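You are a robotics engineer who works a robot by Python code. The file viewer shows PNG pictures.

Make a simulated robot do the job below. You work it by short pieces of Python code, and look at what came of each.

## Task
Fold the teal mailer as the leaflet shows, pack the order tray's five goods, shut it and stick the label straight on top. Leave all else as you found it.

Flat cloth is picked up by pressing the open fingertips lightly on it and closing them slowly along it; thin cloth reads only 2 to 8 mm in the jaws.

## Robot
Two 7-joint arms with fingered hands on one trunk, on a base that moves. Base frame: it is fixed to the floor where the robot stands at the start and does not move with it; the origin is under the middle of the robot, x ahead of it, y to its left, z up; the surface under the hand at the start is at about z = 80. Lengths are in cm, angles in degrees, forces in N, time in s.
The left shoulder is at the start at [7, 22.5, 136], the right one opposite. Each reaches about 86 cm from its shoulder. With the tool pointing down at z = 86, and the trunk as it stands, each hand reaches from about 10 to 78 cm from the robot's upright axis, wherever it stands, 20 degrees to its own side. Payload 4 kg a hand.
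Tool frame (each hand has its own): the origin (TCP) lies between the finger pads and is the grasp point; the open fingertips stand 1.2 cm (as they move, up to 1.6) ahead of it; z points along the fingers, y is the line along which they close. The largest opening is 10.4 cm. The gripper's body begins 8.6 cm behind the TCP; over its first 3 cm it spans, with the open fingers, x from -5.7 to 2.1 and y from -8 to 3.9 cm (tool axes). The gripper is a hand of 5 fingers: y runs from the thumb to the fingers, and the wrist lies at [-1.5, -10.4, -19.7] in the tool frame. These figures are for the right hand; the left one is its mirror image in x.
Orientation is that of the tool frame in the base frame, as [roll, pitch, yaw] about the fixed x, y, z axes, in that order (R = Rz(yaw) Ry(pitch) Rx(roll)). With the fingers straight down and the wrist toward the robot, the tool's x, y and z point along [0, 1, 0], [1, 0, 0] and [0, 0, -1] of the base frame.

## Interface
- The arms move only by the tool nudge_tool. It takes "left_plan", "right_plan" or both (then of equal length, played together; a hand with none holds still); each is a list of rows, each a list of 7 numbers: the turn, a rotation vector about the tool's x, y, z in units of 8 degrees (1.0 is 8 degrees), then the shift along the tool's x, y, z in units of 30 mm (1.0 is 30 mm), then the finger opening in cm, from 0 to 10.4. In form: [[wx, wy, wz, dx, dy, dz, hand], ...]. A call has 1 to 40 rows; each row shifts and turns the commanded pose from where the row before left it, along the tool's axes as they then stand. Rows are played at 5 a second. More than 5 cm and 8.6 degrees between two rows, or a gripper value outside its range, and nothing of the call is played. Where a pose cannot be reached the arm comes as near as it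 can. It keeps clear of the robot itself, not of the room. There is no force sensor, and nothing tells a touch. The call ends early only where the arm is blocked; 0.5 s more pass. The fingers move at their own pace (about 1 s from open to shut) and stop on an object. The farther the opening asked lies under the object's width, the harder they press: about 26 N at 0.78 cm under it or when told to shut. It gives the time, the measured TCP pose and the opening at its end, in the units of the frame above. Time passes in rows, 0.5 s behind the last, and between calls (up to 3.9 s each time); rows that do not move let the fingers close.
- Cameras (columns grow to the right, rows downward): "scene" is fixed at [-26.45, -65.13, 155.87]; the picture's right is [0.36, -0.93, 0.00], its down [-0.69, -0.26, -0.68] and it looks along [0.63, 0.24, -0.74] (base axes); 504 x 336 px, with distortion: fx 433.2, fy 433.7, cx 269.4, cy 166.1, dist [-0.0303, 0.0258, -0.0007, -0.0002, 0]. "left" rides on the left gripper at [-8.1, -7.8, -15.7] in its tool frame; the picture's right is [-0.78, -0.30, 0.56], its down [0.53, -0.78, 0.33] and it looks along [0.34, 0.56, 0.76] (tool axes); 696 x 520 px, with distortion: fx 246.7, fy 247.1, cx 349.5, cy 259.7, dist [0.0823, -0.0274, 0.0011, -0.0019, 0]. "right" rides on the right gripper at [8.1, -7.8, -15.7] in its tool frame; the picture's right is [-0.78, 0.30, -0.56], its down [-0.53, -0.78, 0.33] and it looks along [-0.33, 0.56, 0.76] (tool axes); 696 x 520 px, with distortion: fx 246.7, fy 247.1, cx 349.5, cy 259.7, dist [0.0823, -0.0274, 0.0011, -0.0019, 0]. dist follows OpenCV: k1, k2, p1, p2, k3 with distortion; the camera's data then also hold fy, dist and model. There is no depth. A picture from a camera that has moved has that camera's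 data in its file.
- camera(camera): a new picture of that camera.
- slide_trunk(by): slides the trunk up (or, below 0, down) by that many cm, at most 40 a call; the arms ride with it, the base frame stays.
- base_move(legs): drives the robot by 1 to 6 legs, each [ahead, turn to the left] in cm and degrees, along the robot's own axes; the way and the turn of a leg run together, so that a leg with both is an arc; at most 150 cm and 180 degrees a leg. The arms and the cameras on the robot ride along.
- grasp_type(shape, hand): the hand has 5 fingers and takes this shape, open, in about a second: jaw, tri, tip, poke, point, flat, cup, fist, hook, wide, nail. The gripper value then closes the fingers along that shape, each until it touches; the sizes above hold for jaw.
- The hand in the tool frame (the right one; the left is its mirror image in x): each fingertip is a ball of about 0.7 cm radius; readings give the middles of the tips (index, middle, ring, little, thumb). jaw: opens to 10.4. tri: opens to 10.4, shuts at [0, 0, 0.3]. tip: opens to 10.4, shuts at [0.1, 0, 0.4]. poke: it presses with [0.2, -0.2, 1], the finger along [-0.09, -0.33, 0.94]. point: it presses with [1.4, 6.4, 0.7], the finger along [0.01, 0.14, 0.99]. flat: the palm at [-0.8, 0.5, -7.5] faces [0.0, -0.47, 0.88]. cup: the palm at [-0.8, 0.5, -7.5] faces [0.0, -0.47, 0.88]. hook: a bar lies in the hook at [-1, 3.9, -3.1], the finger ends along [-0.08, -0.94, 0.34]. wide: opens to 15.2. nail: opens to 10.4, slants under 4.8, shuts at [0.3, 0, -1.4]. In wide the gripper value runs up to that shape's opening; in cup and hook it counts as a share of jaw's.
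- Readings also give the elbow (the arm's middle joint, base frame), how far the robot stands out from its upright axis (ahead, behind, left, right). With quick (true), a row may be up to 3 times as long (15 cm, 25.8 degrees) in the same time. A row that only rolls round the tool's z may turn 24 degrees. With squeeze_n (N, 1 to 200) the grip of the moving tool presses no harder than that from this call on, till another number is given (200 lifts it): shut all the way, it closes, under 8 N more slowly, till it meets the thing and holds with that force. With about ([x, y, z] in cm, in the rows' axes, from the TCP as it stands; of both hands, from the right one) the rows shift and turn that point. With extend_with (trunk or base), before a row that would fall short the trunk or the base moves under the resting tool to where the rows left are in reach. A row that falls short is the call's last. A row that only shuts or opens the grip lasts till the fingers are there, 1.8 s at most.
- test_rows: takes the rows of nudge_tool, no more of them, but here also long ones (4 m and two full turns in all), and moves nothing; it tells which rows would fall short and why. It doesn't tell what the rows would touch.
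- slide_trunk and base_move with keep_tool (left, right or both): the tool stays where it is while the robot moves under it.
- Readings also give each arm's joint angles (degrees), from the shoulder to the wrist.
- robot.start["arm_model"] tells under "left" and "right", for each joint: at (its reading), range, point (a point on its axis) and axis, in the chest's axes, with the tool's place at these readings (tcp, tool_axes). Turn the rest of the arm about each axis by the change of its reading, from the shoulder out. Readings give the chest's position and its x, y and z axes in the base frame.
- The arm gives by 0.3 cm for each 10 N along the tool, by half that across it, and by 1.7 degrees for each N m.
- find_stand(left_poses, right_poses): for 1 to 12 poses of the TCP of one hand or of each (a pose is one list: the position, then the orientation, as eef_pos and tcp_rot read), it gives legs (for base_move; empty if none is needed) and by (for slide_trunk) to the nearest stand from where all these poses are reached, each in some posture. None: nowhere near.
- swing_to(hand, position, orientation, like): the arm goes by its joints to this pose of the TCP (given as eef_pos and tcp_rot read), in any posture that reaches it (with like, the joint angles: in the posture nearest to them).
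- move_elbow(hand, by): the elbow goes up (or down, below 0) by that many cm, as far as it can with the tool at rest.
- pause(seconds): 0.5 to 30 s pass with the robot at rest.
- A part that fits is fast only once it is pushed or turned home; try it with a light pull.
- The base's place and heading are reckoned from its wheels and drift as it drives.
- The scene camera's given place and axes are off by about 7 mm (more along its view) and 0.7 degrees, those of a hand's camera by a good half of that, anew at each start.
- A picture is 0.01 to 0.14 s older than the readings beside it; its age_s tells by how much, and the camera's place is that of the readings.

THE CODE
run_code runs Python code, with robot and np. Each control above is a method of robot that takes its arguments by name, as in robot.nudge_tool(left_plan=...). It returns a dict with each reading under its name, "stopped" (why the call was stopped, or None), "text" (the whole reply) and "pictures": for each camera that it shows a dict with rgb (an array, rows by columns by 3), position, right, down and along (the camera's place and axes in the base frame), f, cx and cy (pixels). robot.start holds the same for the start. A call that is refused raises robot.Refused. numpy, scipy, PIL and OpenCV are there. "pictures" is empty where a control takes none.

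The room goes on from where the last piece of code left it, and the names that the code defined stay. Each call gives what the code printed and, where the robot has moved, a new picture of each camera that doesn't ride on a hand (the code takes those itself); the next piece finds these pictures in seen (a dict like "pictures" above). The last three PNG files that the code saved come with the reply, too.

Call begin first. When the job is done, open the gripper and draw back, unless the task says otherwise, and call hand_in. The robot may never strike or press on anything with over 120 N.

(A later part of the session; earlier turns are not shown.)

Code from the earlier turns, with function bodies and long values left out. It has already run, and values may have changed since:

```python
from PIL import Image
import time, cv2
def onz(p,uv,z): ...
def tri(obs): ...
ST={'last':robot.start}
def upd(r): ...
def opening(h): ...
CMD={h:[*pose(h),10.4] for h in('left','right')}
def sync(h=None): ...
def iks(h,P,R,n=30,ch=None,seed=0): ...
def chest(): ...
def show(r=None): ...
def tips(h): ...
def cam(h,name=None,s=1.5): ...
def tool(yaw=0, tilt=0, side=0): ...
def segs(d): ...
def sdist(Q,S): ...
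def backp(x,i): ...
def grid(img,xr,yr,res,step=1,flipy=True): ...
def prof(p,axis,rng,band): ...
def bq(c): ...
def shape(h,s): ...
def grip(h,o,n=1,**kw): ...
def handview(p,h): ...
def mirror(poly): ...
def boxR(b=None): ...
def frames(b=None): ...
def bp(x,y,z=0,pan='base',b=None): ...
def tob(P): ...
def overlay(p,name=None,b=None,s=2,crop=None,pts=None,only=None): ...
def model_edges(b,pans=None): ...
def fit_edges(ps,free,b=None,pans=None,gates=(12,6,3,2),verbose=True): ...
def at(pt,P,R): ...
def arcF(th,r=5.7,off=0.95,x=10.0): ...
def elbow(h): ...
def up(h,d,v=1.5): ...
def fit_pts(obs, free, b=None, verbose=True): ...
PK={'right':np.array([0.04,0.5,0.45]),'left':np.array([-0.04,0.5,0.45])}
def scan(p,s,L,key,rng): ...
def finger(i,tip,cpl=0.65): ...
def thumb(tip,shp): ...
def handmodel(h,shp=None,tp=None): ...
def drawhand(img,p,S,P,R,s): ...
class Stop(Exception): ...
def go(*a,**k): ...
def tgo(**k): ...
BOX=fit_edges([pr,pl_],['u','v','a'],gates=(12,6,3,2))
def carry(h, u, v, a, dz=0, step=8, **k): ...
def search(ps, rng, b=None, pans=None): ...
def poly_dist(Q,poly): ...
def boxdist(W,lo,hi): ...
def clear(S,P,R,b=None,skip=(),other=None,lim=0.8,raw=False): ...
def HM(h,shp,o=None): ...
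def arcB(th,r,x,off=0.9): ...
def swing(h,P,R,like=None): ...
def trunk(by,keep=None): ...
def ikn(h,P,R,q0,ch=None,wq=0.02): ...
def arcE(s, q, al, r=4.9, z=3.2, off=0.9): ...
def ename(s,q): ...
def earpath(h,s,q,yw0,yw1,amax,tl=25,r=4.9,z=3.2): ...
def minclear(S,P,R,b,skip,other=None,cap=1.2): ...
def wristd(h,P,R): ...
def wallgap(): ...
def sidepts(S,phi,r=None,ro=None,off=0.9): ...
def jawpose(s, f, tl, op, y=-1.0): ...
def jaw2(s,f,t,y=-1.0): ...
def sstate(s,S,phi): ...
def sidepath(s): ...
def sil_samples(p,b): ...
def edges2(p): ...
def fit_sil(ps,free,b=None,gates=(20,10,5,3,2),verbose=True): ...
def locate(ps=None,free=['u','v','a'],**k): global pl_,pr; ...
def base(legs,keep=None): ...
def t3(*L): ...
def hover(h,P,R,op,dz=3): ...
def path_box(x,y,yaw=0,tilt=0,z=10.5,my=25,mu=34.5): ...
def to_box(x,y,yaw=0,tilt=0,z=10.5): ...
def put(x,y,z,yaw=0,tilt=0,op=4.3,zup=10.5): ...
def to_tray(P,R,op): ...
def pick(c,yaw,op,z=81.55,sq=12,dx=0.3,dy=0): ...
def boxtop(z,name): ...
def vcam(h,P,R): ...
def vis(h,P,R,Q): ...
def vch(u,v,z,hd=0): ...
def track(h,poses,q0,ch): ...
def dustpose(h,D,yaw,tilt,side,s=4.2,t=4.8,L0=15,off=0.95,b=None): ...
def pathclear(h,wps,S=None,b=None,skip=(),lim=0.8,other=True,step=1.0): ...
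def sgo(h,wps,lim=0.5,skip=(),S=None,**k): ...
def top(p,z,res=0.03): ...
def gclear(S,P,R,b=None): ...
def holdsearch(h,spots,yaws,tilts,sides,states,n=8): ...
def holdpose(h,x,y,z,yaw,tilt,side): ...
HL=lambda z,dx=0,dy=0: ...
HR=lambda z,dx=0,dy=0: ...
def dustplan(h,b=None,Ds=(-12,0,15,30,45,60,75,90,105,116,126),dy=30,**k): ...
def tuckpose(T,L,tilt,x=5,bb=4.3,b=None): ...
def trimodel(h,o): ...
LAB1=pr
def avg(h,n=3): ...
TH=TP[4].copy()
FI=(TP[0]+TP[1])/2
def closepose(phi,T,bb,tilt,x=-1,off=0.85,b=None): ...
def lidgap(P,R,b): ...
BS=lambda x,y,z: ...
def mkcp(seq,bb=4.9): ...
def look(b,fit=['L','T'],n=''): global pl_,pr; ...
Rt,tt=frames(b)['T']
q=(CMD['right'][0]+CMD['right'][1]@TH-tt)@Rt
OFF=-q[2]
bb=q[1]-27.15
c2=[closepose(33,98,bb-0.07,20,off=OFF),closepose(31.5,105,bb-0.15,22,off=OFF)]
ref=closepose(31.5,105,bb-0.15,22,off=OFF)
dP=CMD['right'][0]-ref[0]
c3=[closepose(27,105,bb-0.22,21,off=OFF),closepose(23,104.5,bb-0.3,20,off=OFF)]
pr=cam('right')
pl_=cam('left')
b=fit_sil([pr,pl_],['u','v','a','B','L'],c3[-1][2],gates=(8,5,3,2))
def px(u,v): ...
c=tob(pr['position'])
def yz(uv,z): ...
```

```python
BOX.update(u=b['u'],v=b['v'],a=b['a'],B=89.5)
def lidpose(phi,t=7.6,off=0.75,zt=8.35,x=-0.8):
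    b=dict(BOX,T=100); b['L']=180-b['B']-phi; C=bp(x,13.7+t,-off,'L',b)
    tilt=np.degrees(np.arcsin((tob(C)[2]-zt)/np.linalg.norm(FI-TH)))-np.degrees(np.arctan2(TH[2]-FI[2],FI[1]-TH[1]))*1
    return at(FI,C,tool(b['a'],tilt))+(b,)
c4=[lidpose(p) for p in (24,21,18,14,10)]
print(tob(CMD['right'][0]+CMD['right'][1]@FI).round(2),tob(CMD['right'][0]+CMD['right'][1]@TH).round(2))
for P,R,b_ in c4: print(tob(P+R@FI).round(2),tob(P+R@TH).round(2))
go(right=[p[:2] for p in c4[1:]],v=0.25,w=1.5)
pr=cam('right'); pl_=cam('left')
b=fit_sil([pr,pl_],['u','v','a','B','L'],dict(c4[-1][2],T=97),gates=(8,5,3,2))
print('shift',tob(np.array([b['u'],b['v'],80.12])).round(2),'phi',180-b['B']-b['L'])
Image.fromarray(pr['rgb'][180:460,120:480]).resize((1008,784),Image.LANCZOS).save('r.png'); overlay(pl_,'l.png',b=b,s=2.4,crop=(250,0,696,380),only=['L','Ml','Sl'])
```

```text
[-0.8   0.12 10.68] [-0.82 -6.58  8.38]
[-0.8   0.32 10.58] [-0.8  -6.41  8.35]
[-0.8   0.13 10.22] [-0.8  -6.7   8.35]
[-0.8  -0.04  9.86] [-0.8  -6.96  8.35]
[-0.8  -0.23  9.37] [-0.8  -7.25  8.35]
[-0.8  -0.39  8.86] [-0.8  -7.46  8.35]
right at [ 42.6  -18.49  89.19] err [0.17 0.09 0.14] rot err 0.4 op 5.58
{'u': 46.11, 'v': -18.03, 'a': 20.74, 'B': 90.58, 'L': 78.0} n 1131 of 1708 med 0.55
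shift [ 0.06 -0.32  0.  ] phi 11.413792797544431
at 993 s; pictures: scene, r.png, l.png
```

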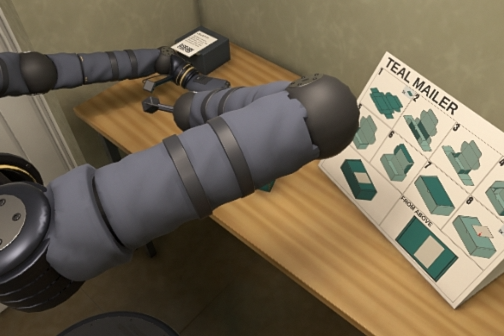

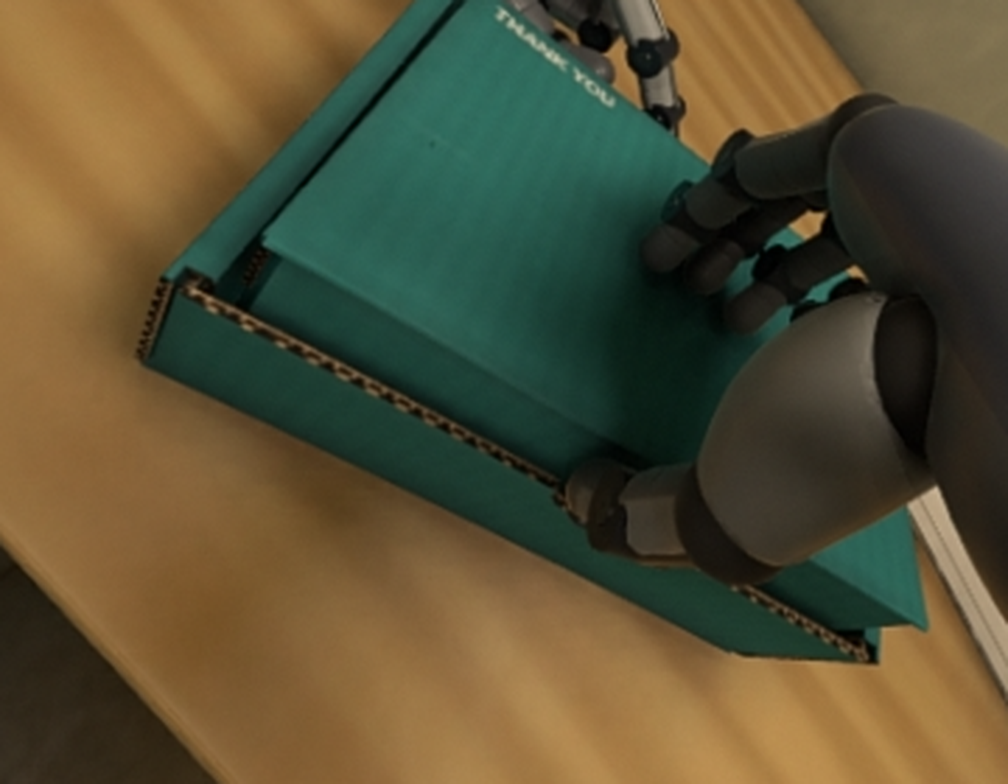

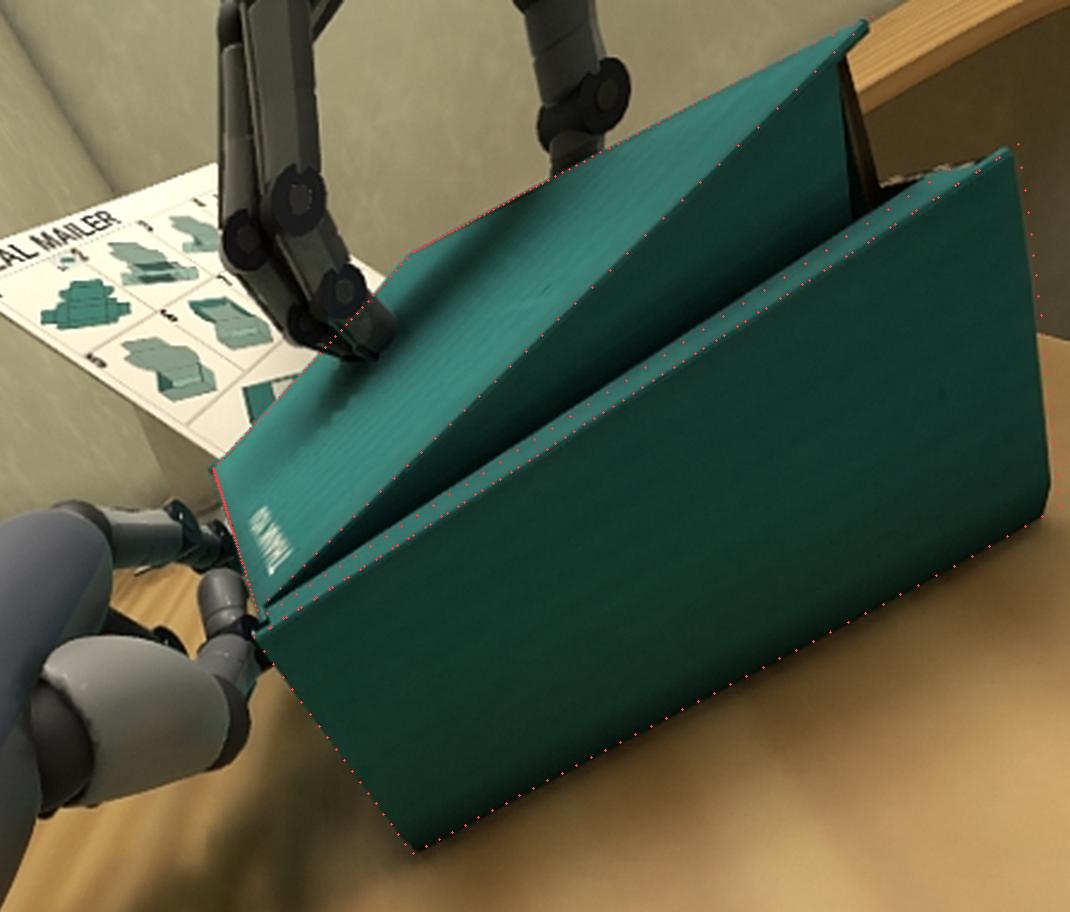

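```python
c5=[lidpose(p,zt=8.6) for p in (6,3,0.5,-1.0)]
go(right=[p[:2] for p in c5],v=0.2,w=1.5)
pr=cam('right'); pl_=cam('left')
b=fit_sil([pr,pl_],['u','v','a','B','L'],dict(b,T=89,L=90),gates=(8,5,3,2))
print('phi',180-b['B']-b['L'],[tob(t).round(2) for t in tips('right')])
Image.fromarray(pr['rgb'][140:460,120:520]).resize((1000,800),Image.LANCZOS).save('r.png'); overlay(pl_,'l.png',b=b,s=2.4,crop=(250,0,696,380),only=['Sl'])
```

```text
right at [ 42.53 -18.52  88.54] err [0.23 0.11 0.1 ] rot err 0.5 op 5.74
{'u': 46.21, 'v': -18.02, 'a': 21.26, 'B': 90.2, 'L': 91.5} n 757 of 1135 med 0.37
phi -1.69687094802255 [array([-1.41, -0.41,  7.56]), array([ 0.25, -0.32,  7.55]), array([ 1.83, -0.18,  7.83]), array([3.48, 0.05, 9.14]), array([-0.75, -7.56,  8.65])]
at 996 s; pictures: scene, r.png, l.png
```

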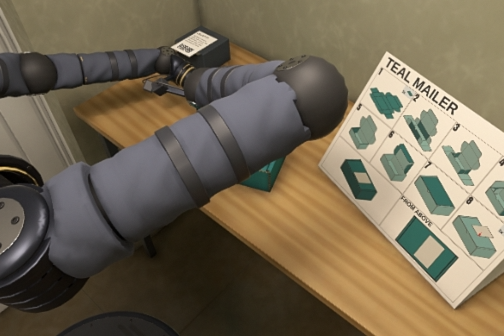

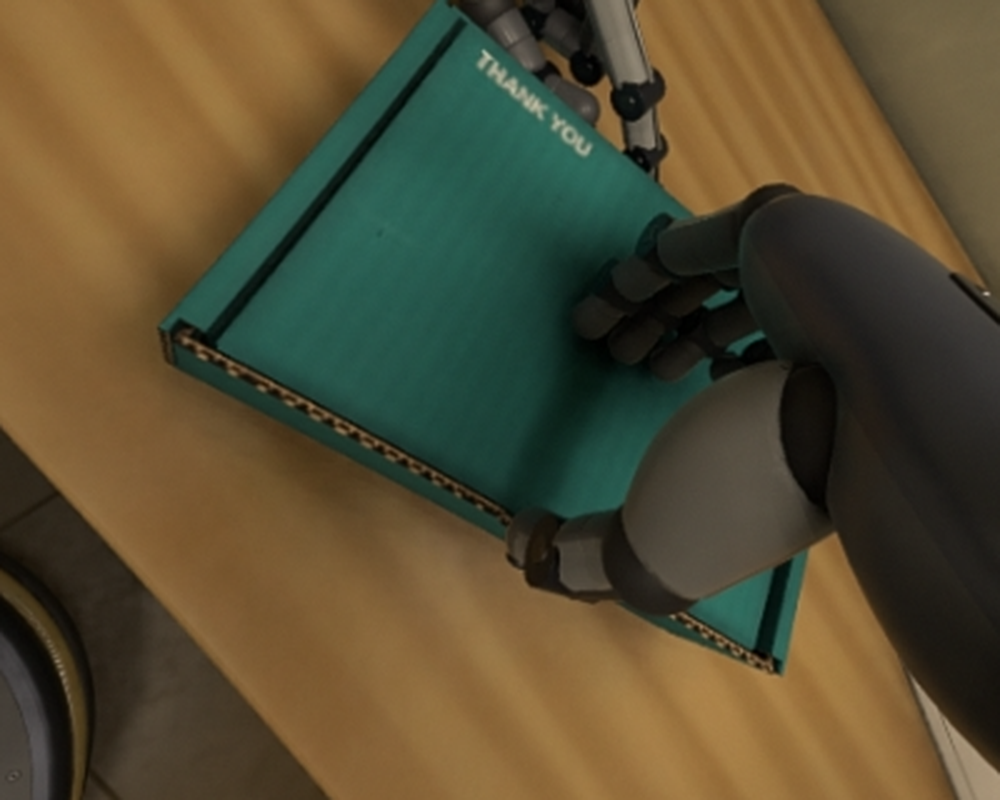

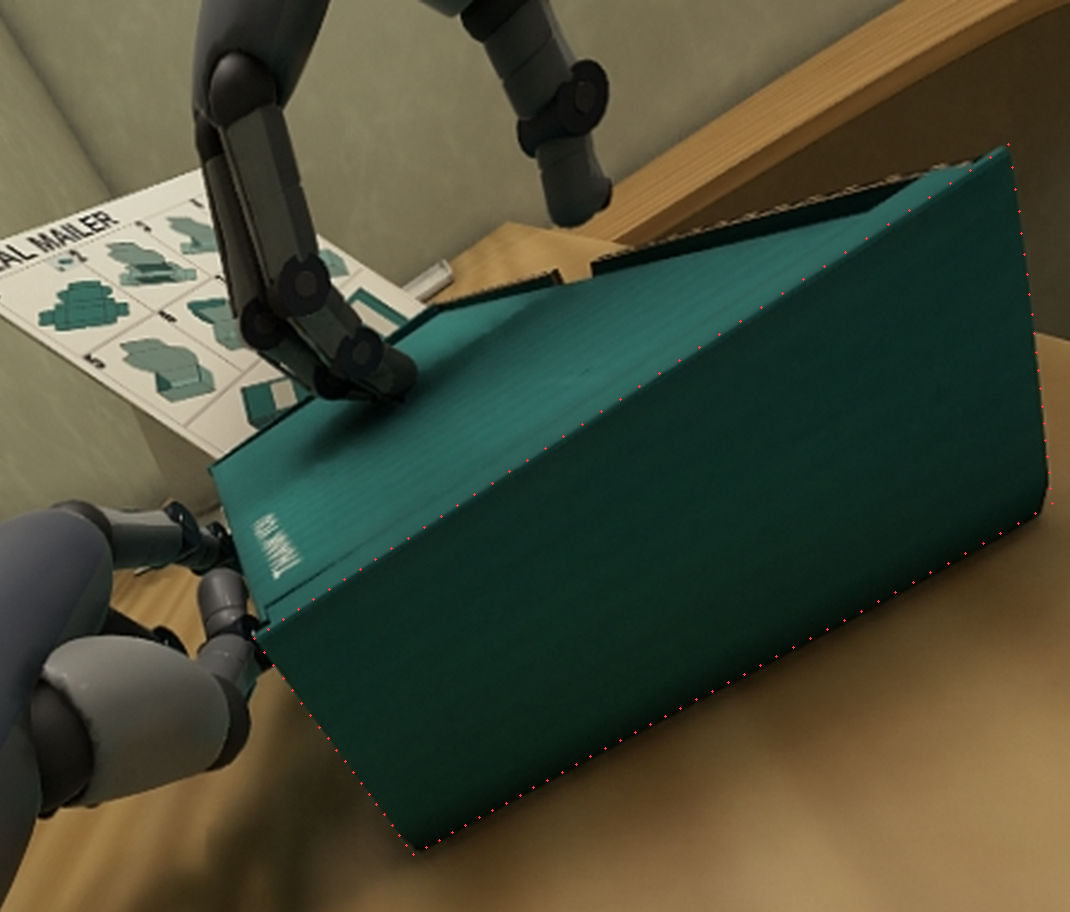

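```python
up('right',1.3,v=0.2)
go(left=(CMD['left'][0]+boxR()@[0,1.0,0],None),v=0.3)
upd(robot.pause(seconds=3))
pr=cam('right'); pl_=cam('left')
b=fit_sil([pr,pl_],['u','v','a','B','L'],b,gates=(8,5,3,2))
print('phi',180-b['B']-b['L'])
Image.fromarray(pr['rgb'][140:460,120:520]).resize((1000,800),Image.LANCZOS).save('r.png'); overlay(pl_,'l.png',b=b,s=2.4,crop=(250,0,696,380),only=['Sl'])
```

```text
left at [54.08 -8.83 82.05] err [ 0.13 -0.1   0.01] rot err 0.4 op 0.0
{'u': 46.27, 'v': -17.97, 'a': 21.37, 'B': 90.53, 'L': 91.66} n 655 of 1010 med 0.42
phi -2.1946720654272838
at 1002 s; pictures: scene, r.png, l.png
```

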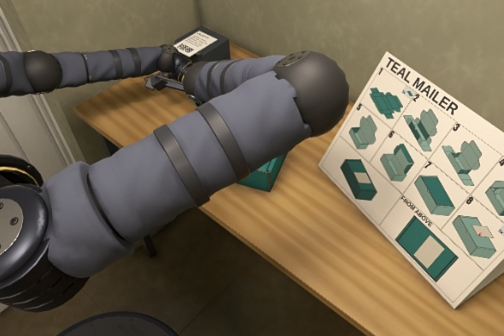

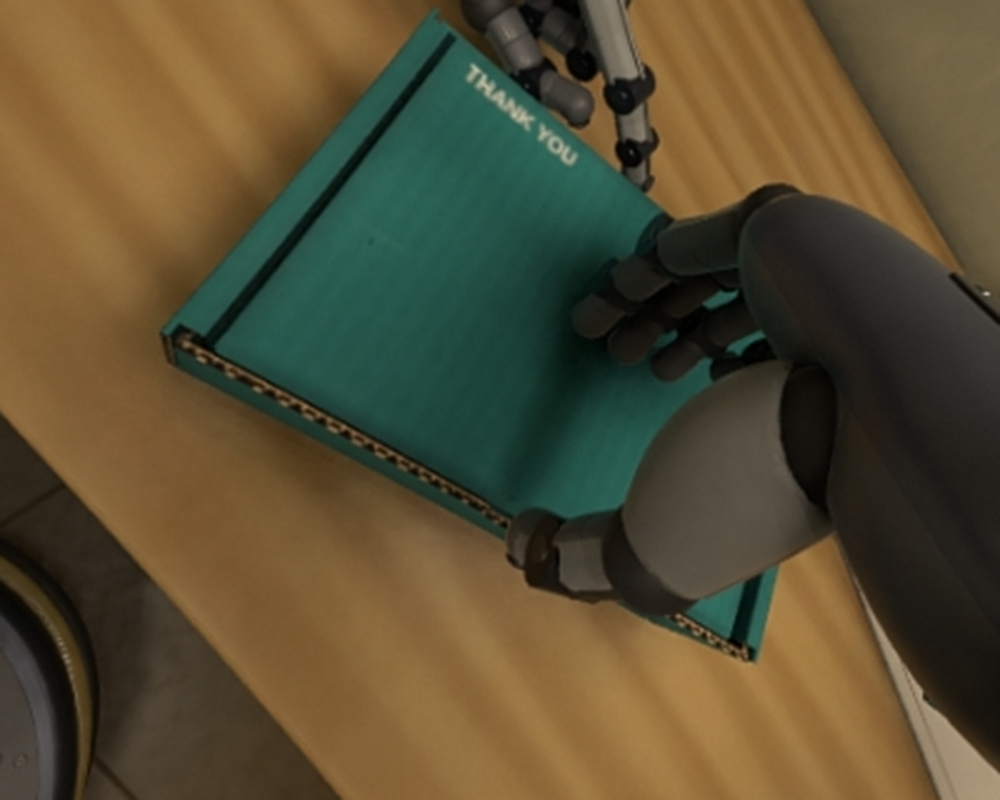

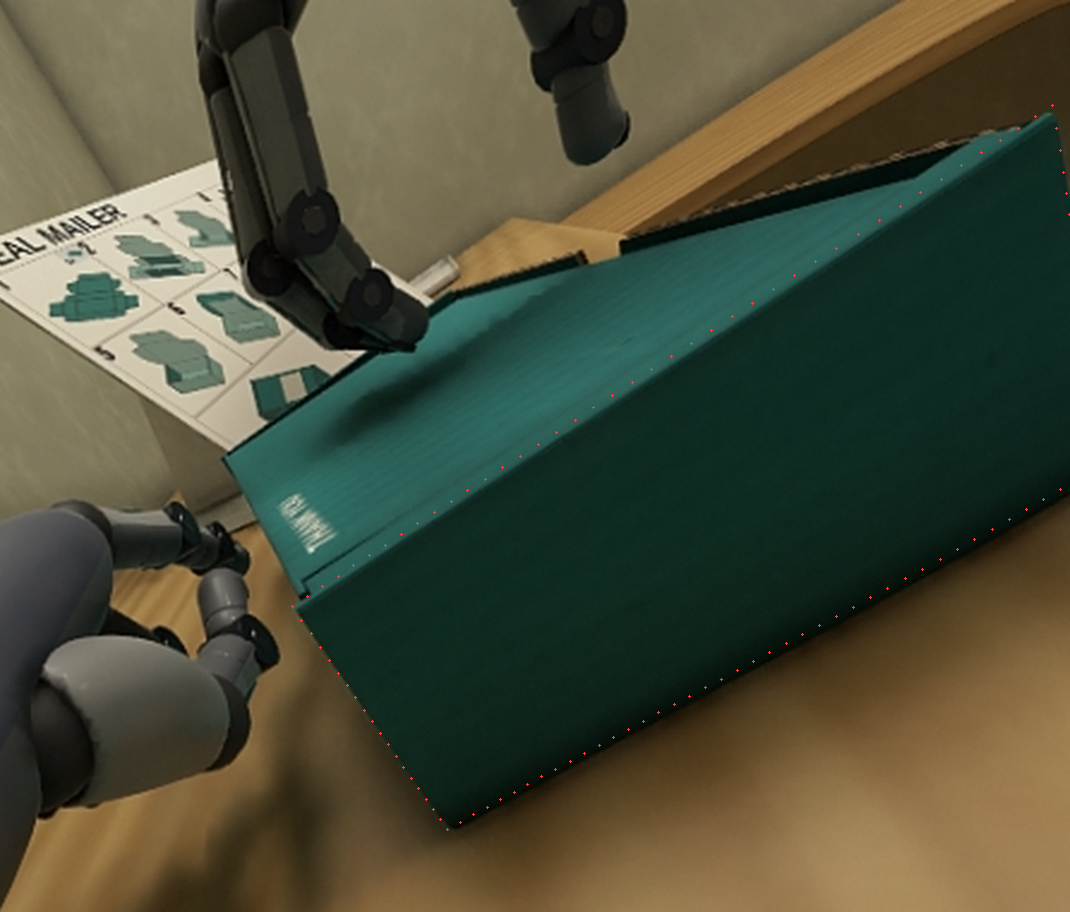

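```python
BOX.update(b); BOX.update(B=90,L=91.7,T=87,Dl=88,Dr=88)
sgo('right',[(CMD['right'][0]+[0,0,5],None),((42,-30,102),tool(40,15))],v=2.5,lim=0.3)
sgo('left',[(CMD['left'][0]+boxR()@[-2,1.5,3],None),(CMD['left'][0]+boxR()@[-8,0,12],None)],v=2,lim=0.3)
trunk(10,'both')
tgo(left=((50,6,97),tool(-30,20)),v=2.5); show()
shape('left','jaw'); sync('left')
pr=cam('right','r.png',1.5); pl_=cam('left','l.png',1.5); LAB2=pr; LAB3=pl_
```

```text
right at [ 42.24 -30.23 102.1 ] err [ 0.24 -0.23  0.1 ] rot err 0.3 op 5.71
left at [51.12 -1.33 94.03] err [ 0.09 -0.05 -0.01] rot err 0.2 op 0.0
left at [50.11  6.05 97.21] err [0.11 0.05 0.21] rot err 0.3 op 0.0
t 1010.3 stopped: None chest [ -8.96 -15.12 129.16]
  left [50.11  6.05 97.21] [159.8  -0.2  60.1] op 0.0 point q [ 54.  57. -74. 102.  43. -25.  30.] el [ 12.54  34.61 118.05]
  right [ 42.16 -30.07 101.87] [164.9   0.2 129.9] op 5.71 jaw q [  96.   63. -119.  122.   35.  -25.   56.] el [ 16.11 -65.38 129.96]
at 1011 s; pictures: scene, r.png, l.png
```

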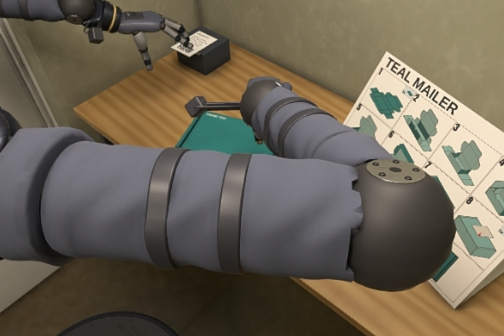

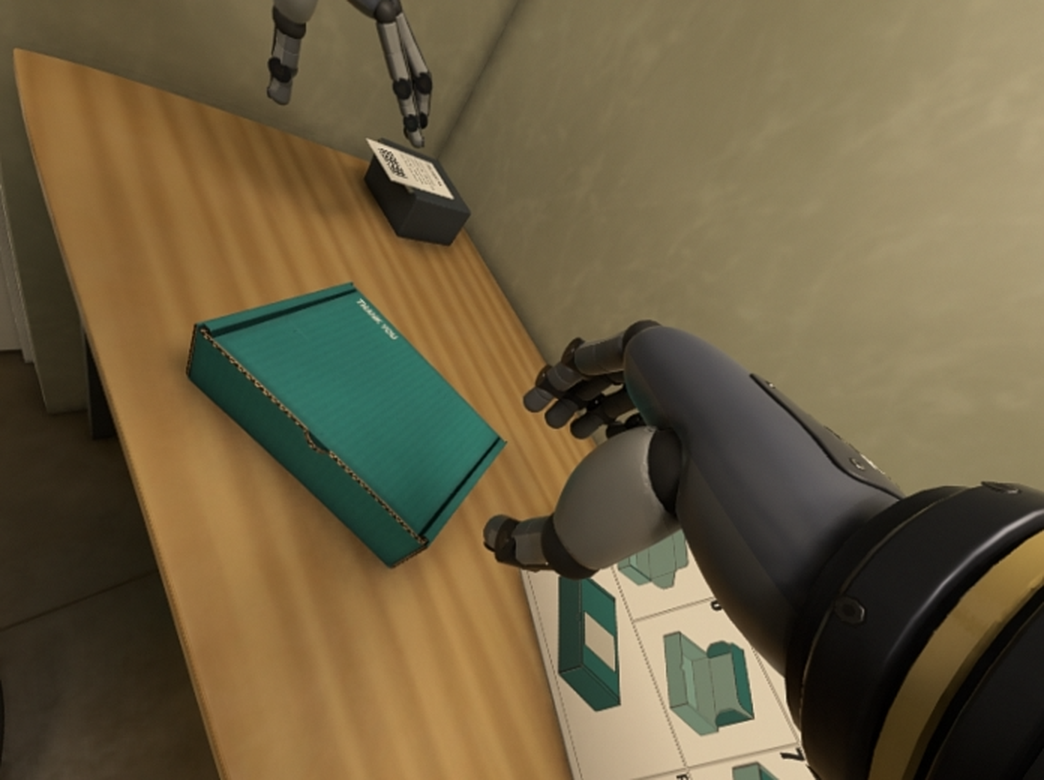

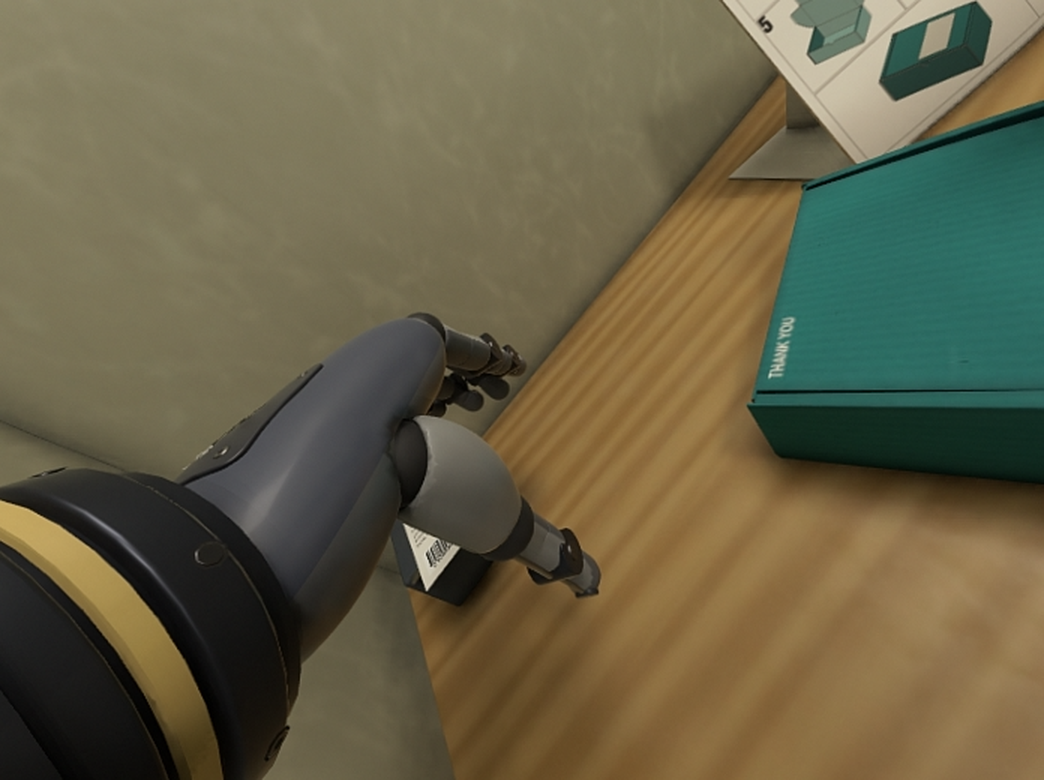

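```python
tgo(left=((34,16,96),tool(-10,30),4),v=3)
sgo('right',[((50,-14,101),tool(45,12)),((58,0,101),tool(40,8))],v=2.5)
pr=cam('right','a.png',1.5); LAB4=pr
sgo('right',[((60,-1,92),tool(55,38))],v=2.5)
pr=cam('right','b.png',1.5); LAB5=pr; show()
```

```text
left at [33.94 16.14 96.19] err [-0.06  0.14  0.19] rot err 0.4 op 3.93
!! left elbow near wall 11.8 [ -3.1   40.23 123.65]
right at [ 57.97  -0.04 101.05] err [-0.03 -0.04  0.05] rot err 0.6 op 5.71
right at [59.96 -1.04 91.86] err [-0.04 -0.04 -0.14] rot err 0.3 op 5.71
t 1018.2 stopped: None chest [ -8.93 -15.02 129.17]
  left [33.94 16.06 96.25] [150.4   0.2  79.9] op 3.93 jaw q [-12.  82. -34. 130. -36. -35. 106.] el [ -3.15  39.94 123.55]
  right [59.96 -1.04 91.86] [142.2   0.1 144.8] op 5.71 jaw q [ 64.   4. -98.  44.  35.  13.  40.] el [ 28.55 -37.07 114.61]
at 1018 s; pictures: scene, a.png, b.png
```

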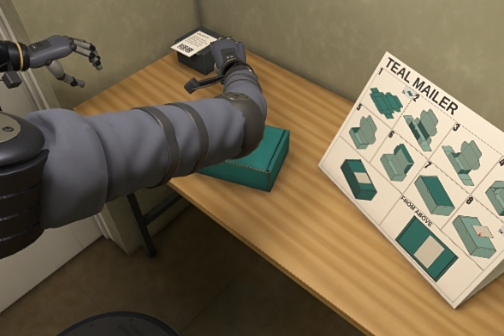

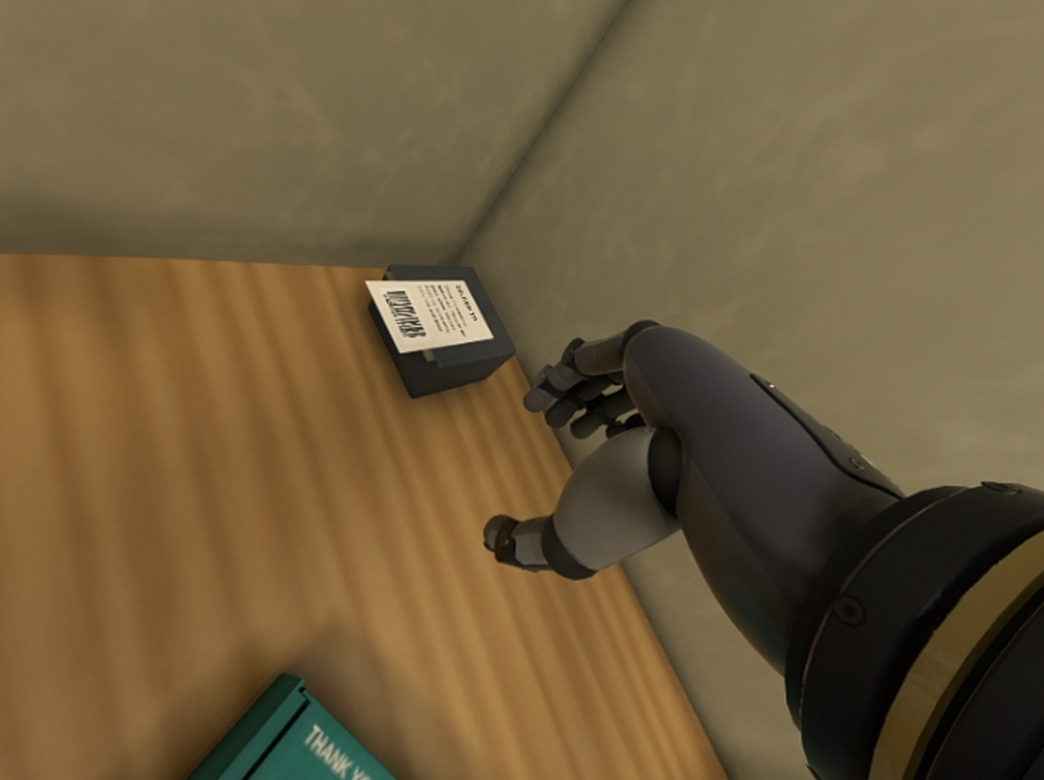

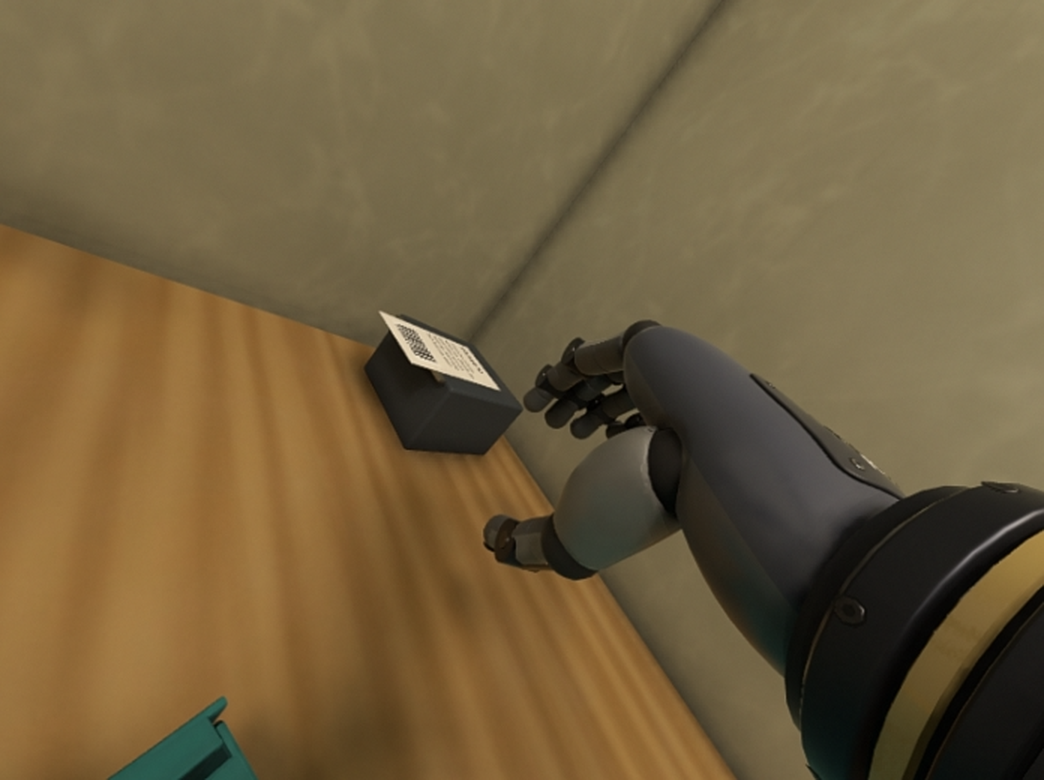

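```python
def quad(p,roi=None,thr=None,dbg=False):
    im=p['rgb'].astype(float); g=im.min(2); m=((g>(thr or 120))&((im.max(2)-g)<0.42*im.max(2))).astype('uint8')
    if roi is not None:
        mm=np.zeros_like(m); mm[roi[1]:roi[3],roi[0]:roi[2]]=1; m*=mm
    m=cv2.morphologyEx(m,cv2.MORPH_CLOSE,np.ones((3,3),'uint8'))
    c=max(cv2.findContours(m,cv2.RETR_EXTERNAL,cv2.CHAIN_APPROX_NONE)[0],key=lambda c:cv2.contourArea(cv2.convexHull(c))); h=cv2.convexHull(c)
    for e in np.arange(1,12,0.5):
        a=cv2.approxPolyDP(h,e,True)
        if len(a)<=4: break
    return a[:,0].astype(float)
def crop(p,r,s): return np.array(Image.fromarray(p['rgb'][r[1]:r[3],r[0]:r[2]]).resize(((r[2]-r[0])*s,(r[3]-r[1])*s),Image.LANCZOS))
rois={'LAB1':(95,45,255,165),'LAB4':(220,160,380,280),'LAB5':(220,190,380,310)}
ims=[]
for n,r in rois.items():
    p=globals()[n]; q=quad(p,r); print(n,q.tolist(),p['position'].round(1)); im=crop(p,r,4)
    for u,v in q: cv2.circle(im,(int((u-r[0]+.5)*4),int((v-r[1]+.5)*4)),3,(255,0,0),-1)
    ims.append(im)
Image.fromarray(np.vstack([np.hstack(ims[:2]),np.hstack([ims[2],ims[2]*0])])).save('a.png')
Image.fromarray(np.clip((crop(LAB5,(230,195,360,310),8)/255.)**0.55*255,0,255).astype('uint8')).save('b.png')
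```

```text
LAB1 [[221.0, 105.0], [152.0, 122.0], [108.0, 74.0], [186.0, 65.0]] [ 43.8 -13.5 125.4]
LAB4 [[328.0, 224.0], [266.0, 234.0], [244.0, 187.0], [308.0, 187.0]] [ 45.2  -0.1 115.4]
LAB5 [[253.0, 208.0], [310.0, 231.0], [332.0, 259.0], [274.0, 241.0]] [44.  -9.1 99.4]
at 1018 s; pictures: a.png, b.png
```

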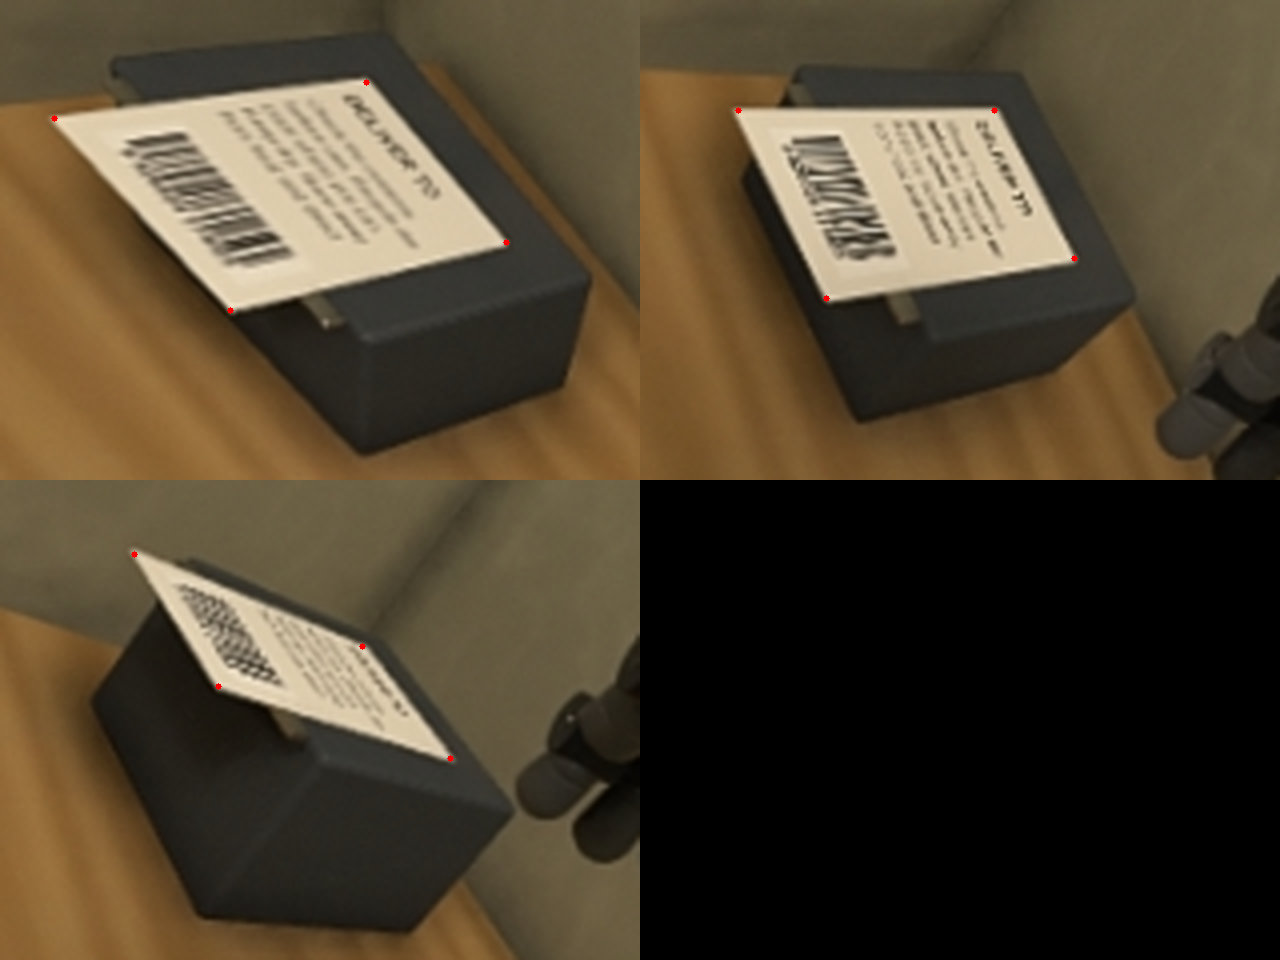

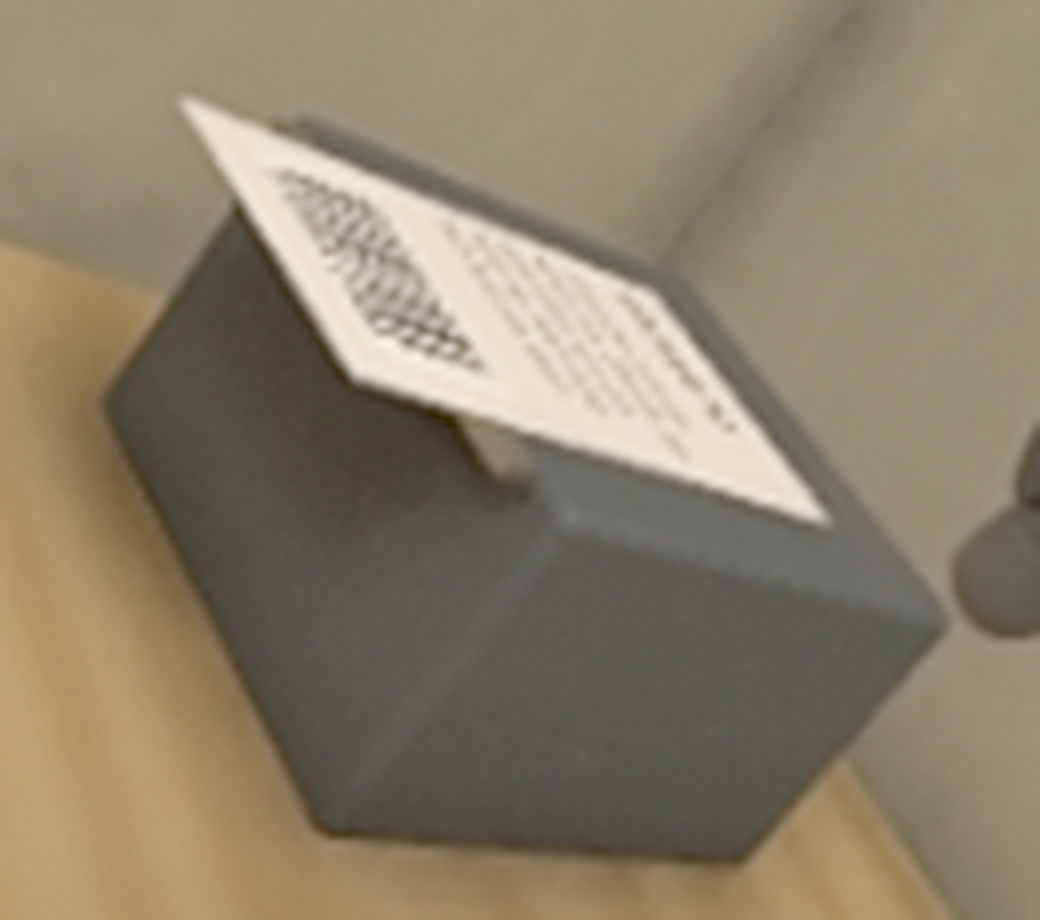

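```python
def P4(r,u,v,ox=0,oy=0): return ((u-ox+.5)/4-.5+r[0],(v-oy+.5)/4-.5+r[1])
r1,r4,r5=rois['LAB1'],rois['LAB4'],rois['LAB5']
obs={'nearL':((50,117),(734,108),(131,548)),'nearR':((230,313),(826,302),(217,689)),'farR':((509,244),(1078,261),(455,763)),'farL':((368,78),(996,107),(366,644)),
 'prTopFR':((362,341),(930,342),(322,760)),'prTopBR':((590,277),(1136,297),(513,812)),'prBotFR':((364,456),(860,422),(200,917)),'prBotBR':((564,385),(1058,370),(412,931)),'prTopFL':((112,58),(798,66),(186,558)),'lip':((330,327),(905,325),(294,742))}
LP={}
for k,(a,c,d) in obs.items():
    X,e=tri([(LAB1,np.array(P4(r1,*a))),(LAB4,np.array(P4(r4,*c,ox=640))),(LAB5,np.array(P4(r5,*d,oy=480)))]); LP[k]=X; print(k,X.round(2),np.round(e,2))
for a,c in (('nearL','nearR'),('farL','farR'),('nearL','farL'),('nearR','farR')):
    d=LP[c]-LP[a]; print(a,c,np.linalg.norm(d).round(2),np.degrees(np.arctan2(d[1],d[0])).round(1),d[2].round(2))
```

```text
nearL [61.71 20.75 87.73] [0.06 0.06 0.  ]
nearR [61.81 13.19 87.64] [0.08 0.07 0.02]
farR [73.28 13.42 87.63] [0.04 0.04 0.01]
farL [72.97 20.9  87.8 ] [0.1  0.05 0.06]
prTopFR [65.04 11.23 87.43] [0.03 0.02 0.03]
prTopBR [75.8  11.49 87.33] [0.02 0.02 0.01]
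prBotFR [65.34 11.3  80.28] [0.08 0.06 0.07]
prBotBR [75.78 11.34 80.55] [0.08 0.1  0.07]
prTopFL [65.09 22.97 87.34] [0.05 0.03 0.06]
lip [64.52 12.11 87.26] [0.02 0.01 0.02]
nearL nearR 7.56 -89.3 -0.09
farL farR 7.49 -87.6 -0.18
nearL farL 11.26 0.8 0.07
nearR farR 11.48 1.1 -0.02
at 1018 s; pictures: none, as the robot has not moved
```

```python
import io,contextlib
sgo('right',[((54,-12,100),tool(40,15))],v=2.5)
SLt=trimodel('left',2.5)
Pp=np.array([62.9,17.0,87.6])
for tilt in (55,62,68):
    P,R=at([0,0,0.3],Pp,tool(1,tilt)); W=SLt[:,:3]@R.T+P
    print(tilt,'lowest',(W[:,2]-SLt[:,3]).min().round(1),'wrist',(P+R@[1.5,-10.4,-19.7]).round(1),'thumb tip/IP/MCP',[(P+R@(j*[-1,1,1])).round(1) for j in np.array(thumb(np.array([0,-0.75,0.25]),'tri'))[::-1][:3]])
c0,Ax=chest()
for z in (112,120,129):
    ch=(c0+[0,0,z-c0[2]],Ax); print('chest',z)
    for nm,(P,R) in {'pick':at([0,0,0.3],Pp,tool(1,62)),'lay -20':at([0,0,0.3],[47.5,-6.5,88.5],tool(-20,52)),'lay 0':at([0,0,0.3],[49,-4,88.5],tool(0,52))}.items():
        print('  ',nm,[(round(m),q.round(0).tolist(),e.round(0).tolist()) for m,q,e in iks('left',P,R,n=14,ch=ch)[:2]])
show()
```

```text
right at [ 53.92 -12.09  99.89] err [-0.08 -0.09 -0.11] rot err 0.1 op 5.71
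55 lowest 85.3 wrist [40.5 18.1 90.6] thumb tip/IP/MCP [array([62.4, 17. , 87. ]), array([60.7, 17. , 87.6]), array([57.1, 16.8, 88.3])]
62 lowest 84.0 wrist [40.3 18.1 87.8] thumb tip/IP/MCP [array([62.5, 17. , 87. ]), array([60.7, 17. , 87.3]), array([57. , 16.8, 87.6])]
68 lowest 81.6 wrist [40.4 18.1 85.4] thumb tip/IP/MCP [array([62.6, 17. , 86.9]), array([60.8, 17. , 87.1]), array([57.1, 16.8, 87. ])]
chest 112
   pick [(53, [35.0, 44.0, -48.0, 84.0, -66.0, -31.0, 119.0], [12.0, 30.0, 92.0]), (44, [21.0, 25.0, -13.0, 84.0, 120.0, 9.0, -93.0], [10.0, 21.0, 84.0])]
   lay -20 [(25, [42.0, 45.0, -72.0, 119.0, -36.0, -47.0, 90.0], [13.0, 30.0, 94.0]), (25, [14.0, 29.0, -37.0, 119.0, -20.0, -32.0, 49.0], [5.0, 23.0, 84.0])]
   lay 0 [(27, [51.0, 38.0, -84.0, 117.0, -35.0, -76.0, 92.0], [18.0, 27.0, 95.0]), (27, [36.0, 35.0, -67.0, 117.0, -39.0, -69.0, 82.0], [14.0, 26.0, 90.0])]
chest 120
   pick [(59, [43.0, 42.0, -72.0, 70.0, 105.0, 44.0, -38.0], [15.0, 29.0, 102.0]), (30, [25.0, 30.0, -32.0, 70.0, -103.0, -23.0, 142.0], [10.0, 24.0, 94.0])]
   lay -20 [(36, [32.0, 41.0, -71.0, 108.0, -54.0, -41.0, 101.0], [11.0, 29.0, 98.0]), (36, [30.0, 41.0, -68.0, 108.0, -54.0, -40.0, 99.0], [10.0, 28.0, 98.0])]
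   lay 0 [(37, [11.0, 22.0, -44.0, 107.0, -56.0, -47.0, 77.0], [5.0, 19.0, 90.0]), (23, [-3.0, -0.0, -20.0, 107.0, 128.0, 23.0, -131.0], [-2.0, 7.0, 87.0])]
chest 129
   pick [(23, [26.0, -0.0, 24.0, 46.0, -46.0, 34.0, 33.0], [13.0, 9.0, 100.0]), (15, [24.0, 3.0, 15.0, 46.0, 149.0, -32.0, -153.0], [13.0, 11.0, 100.0])]
   lay -20 [(52, [41.0, 37.0, -92.0, 92.0, 112.0, 51.0, -55.0], [15.0, 26.0, 108.0]), (48, [38.0, 37.0, -88.0, 92.0, -69.0, -49.0, 124.0], [14.0, 26.0, 107.0])]
   lay 0 [(48, [24.0, 28.0, -70.0, 91.0, 116.0, 58.0, -74.0], [10.0, 22.0, 102.0]), (44, [12.0, 21.0, -51.0, 91.0, -73.0, -45.0, 100.0], [5.0, 19.0, 99.0])]
t 1019.9 stopped: None chest [ -8.9  -15.05 129.17]
  left [33.97 16.04 96.24] [150.4   0.2  80. ] op 3.93 jaw q [-12.  82. -34. 130. -36. -35. 106.] el [ -3.15  39.94 123.55]
  right [ 53.92 -12.09  99.89] [165.   -0.1 130.1] op 5.71 jaw q [ 75.  27. -92.  89.  44. -36.  44.] el [ 28.2  -49.74 121.52]
at 1020 s; pictures: scene
```

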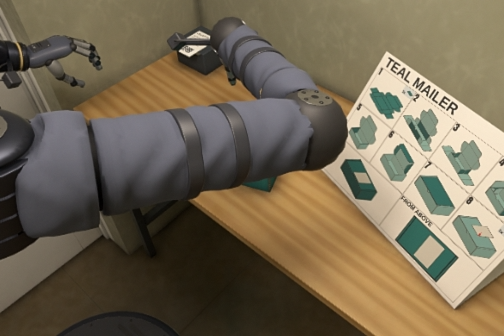

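```python
shape('right','wide'); sync('right'); TW_=np.array(ST['last']['right_fingertips']); print(TW_,opening('right'),CMD['right'][2])
sgo('right',[(bp(0,0,16),tool(BOX['a'],0))],v=2)
upd(robot.pause(seconds=0.5)); sync('right')
A=locate(); 
mid=(TW_[4]+(TW_[0]+TW_[1])/2)/2; print(mid)
G=at(mid,bp(-2.8,0,4.6),tool(A,0))
print(clear(handmodel('right'),*G,lim=1.5))
overlay(pr,'r.png',s=1.3,only=['F','B','Ml','Mr','Sl','Sr']); overlay(pl_,'l.png',s=1.3,only=['F','B','Ml','Mr','Sl','Sr'])
```

```text
[[ 0.59  8.2  -1.37]
 [-1.13  8.11 -1.12]
 [-2.69  8.04 -1.36]
 [-4.55  7.32 -3.26]
 [-0.09 -8.09 -1.32]] 15.08 15.1
right at [ 46.24 -17.93  96.12] err [-0.03  0.05 -0.  ] rot err 0.1 op 15.03
{'u': 46.27, 'v': -18.03, 'a': 20.75} n 757 of 1093 med 0.20
[-0.18  0.03 -1.28]
F:thumb-0.7 B:ring-0.7 L:ring-0.8 T:thumb-0.3
at 1023 s; pictures: scene, r.png, l.png
```

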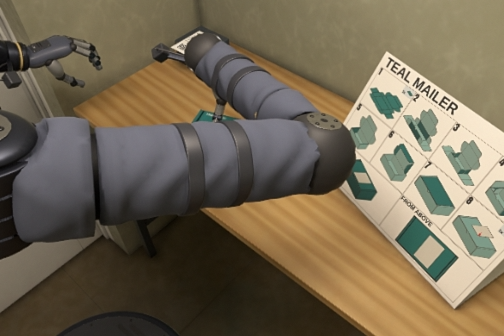

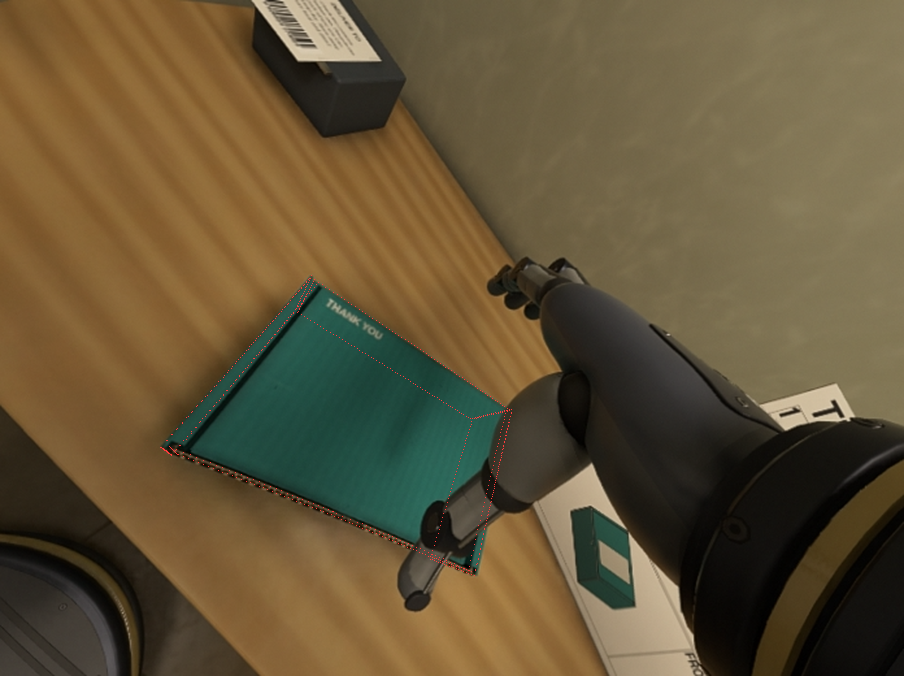

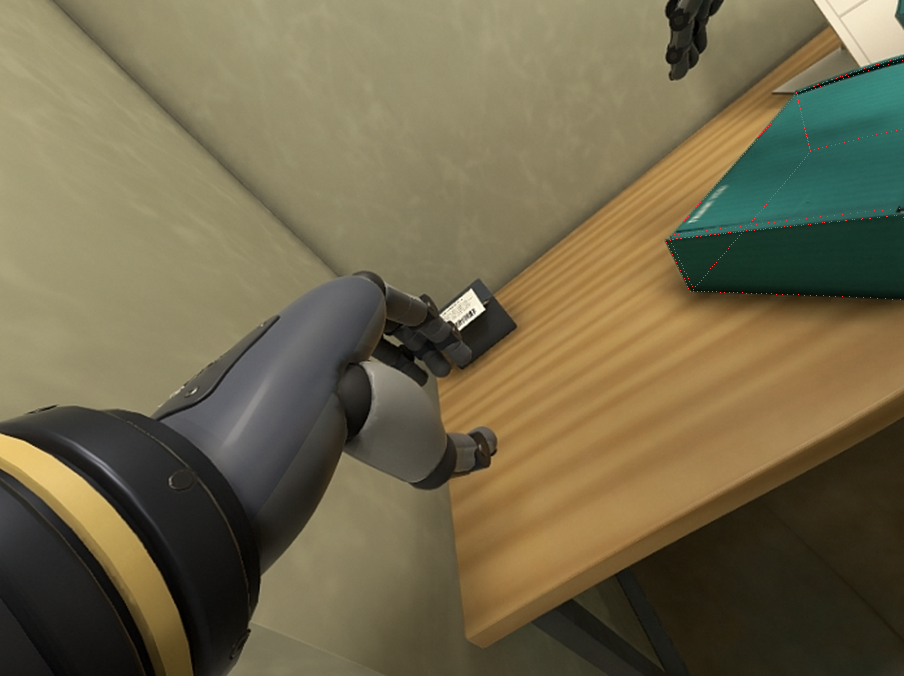

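```python
sgo('right',[(bp(16,-4,17),tool(A+50,20))],v=2.5)
shape('right','poke'); sync('right'); SR=handmodel('right')
def pushR(y,d,z=3.8): return at(PK['right'],bp(12.2-d,y,z),tool(BOX['a']+65,35))
print(clear(SR,*pushR(-4.5,0),lim=1.5))
sgo('right',[pushR(-4.5,-4,9),pushR(-4.5,-1.5)],v=2)
for i in range(3):
    P,R=pushR(-4.5,0); P1,_=pushR(-4.5,3.8)
    tgo(right=[(P,R),(P1,R)],v=0.6,w=4)
    BOX.update(a=BOX['a']-8,u=BOX['u']+boxR()[0,0]*-3,v=BOX['v']+boxR()[1,0]*-3)
    A=locate(); print('finger',tob(tips('right')[0]).round(1))
    if A<-8: break
overlay(pr,'r.png',s=1.3,only=['F','B','Ml','Mr','Sl','Sr']); overlay(pl_,'l.png',s=1.3,only=['F','B','Ml','Mr','Sl','Sr'])
```

```text
right at [ 48.03 -34.44  97.08] err [-0.18 -0.03 -0.04] rot err 0.6 op 15.03
F:idx1.5 L:idx1.0 eFr:idx0.2 Sr:idx-0.2 Mr:idx-0.1 Ir:idx0.5 Dr:idx0.9
Traceback (most recent call last):
  File "code131", line 20, in sgo
    return tgo(**{h:wps},**k)
  File "code38", line 14, in tgo
    with contextlib.redirect_stdout(s): ok=go(**kk,test=True)
                                           ~~^^^^^^^^^^^^^^^^
  File "code38", line 5, in go
    r=_go(*a,**k)
  File "code4", line 26, in go
    t=robot.test_rows(**{h+'_plan':[[float(a) for a in r] for r in rows[h]] for h in rows})['text']
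      ~~~~~~~~~~~~~~~^^^^^^^^^^^^^^^^^^^^^^^^^^^^^^^^^^^^^^^^^^^^^^^^^^^^^^^^^^^^^^^^^^^^^^
Refused: 15.1 is not a number from 0 to 10.4
at 1027 s; pictures: scene
```

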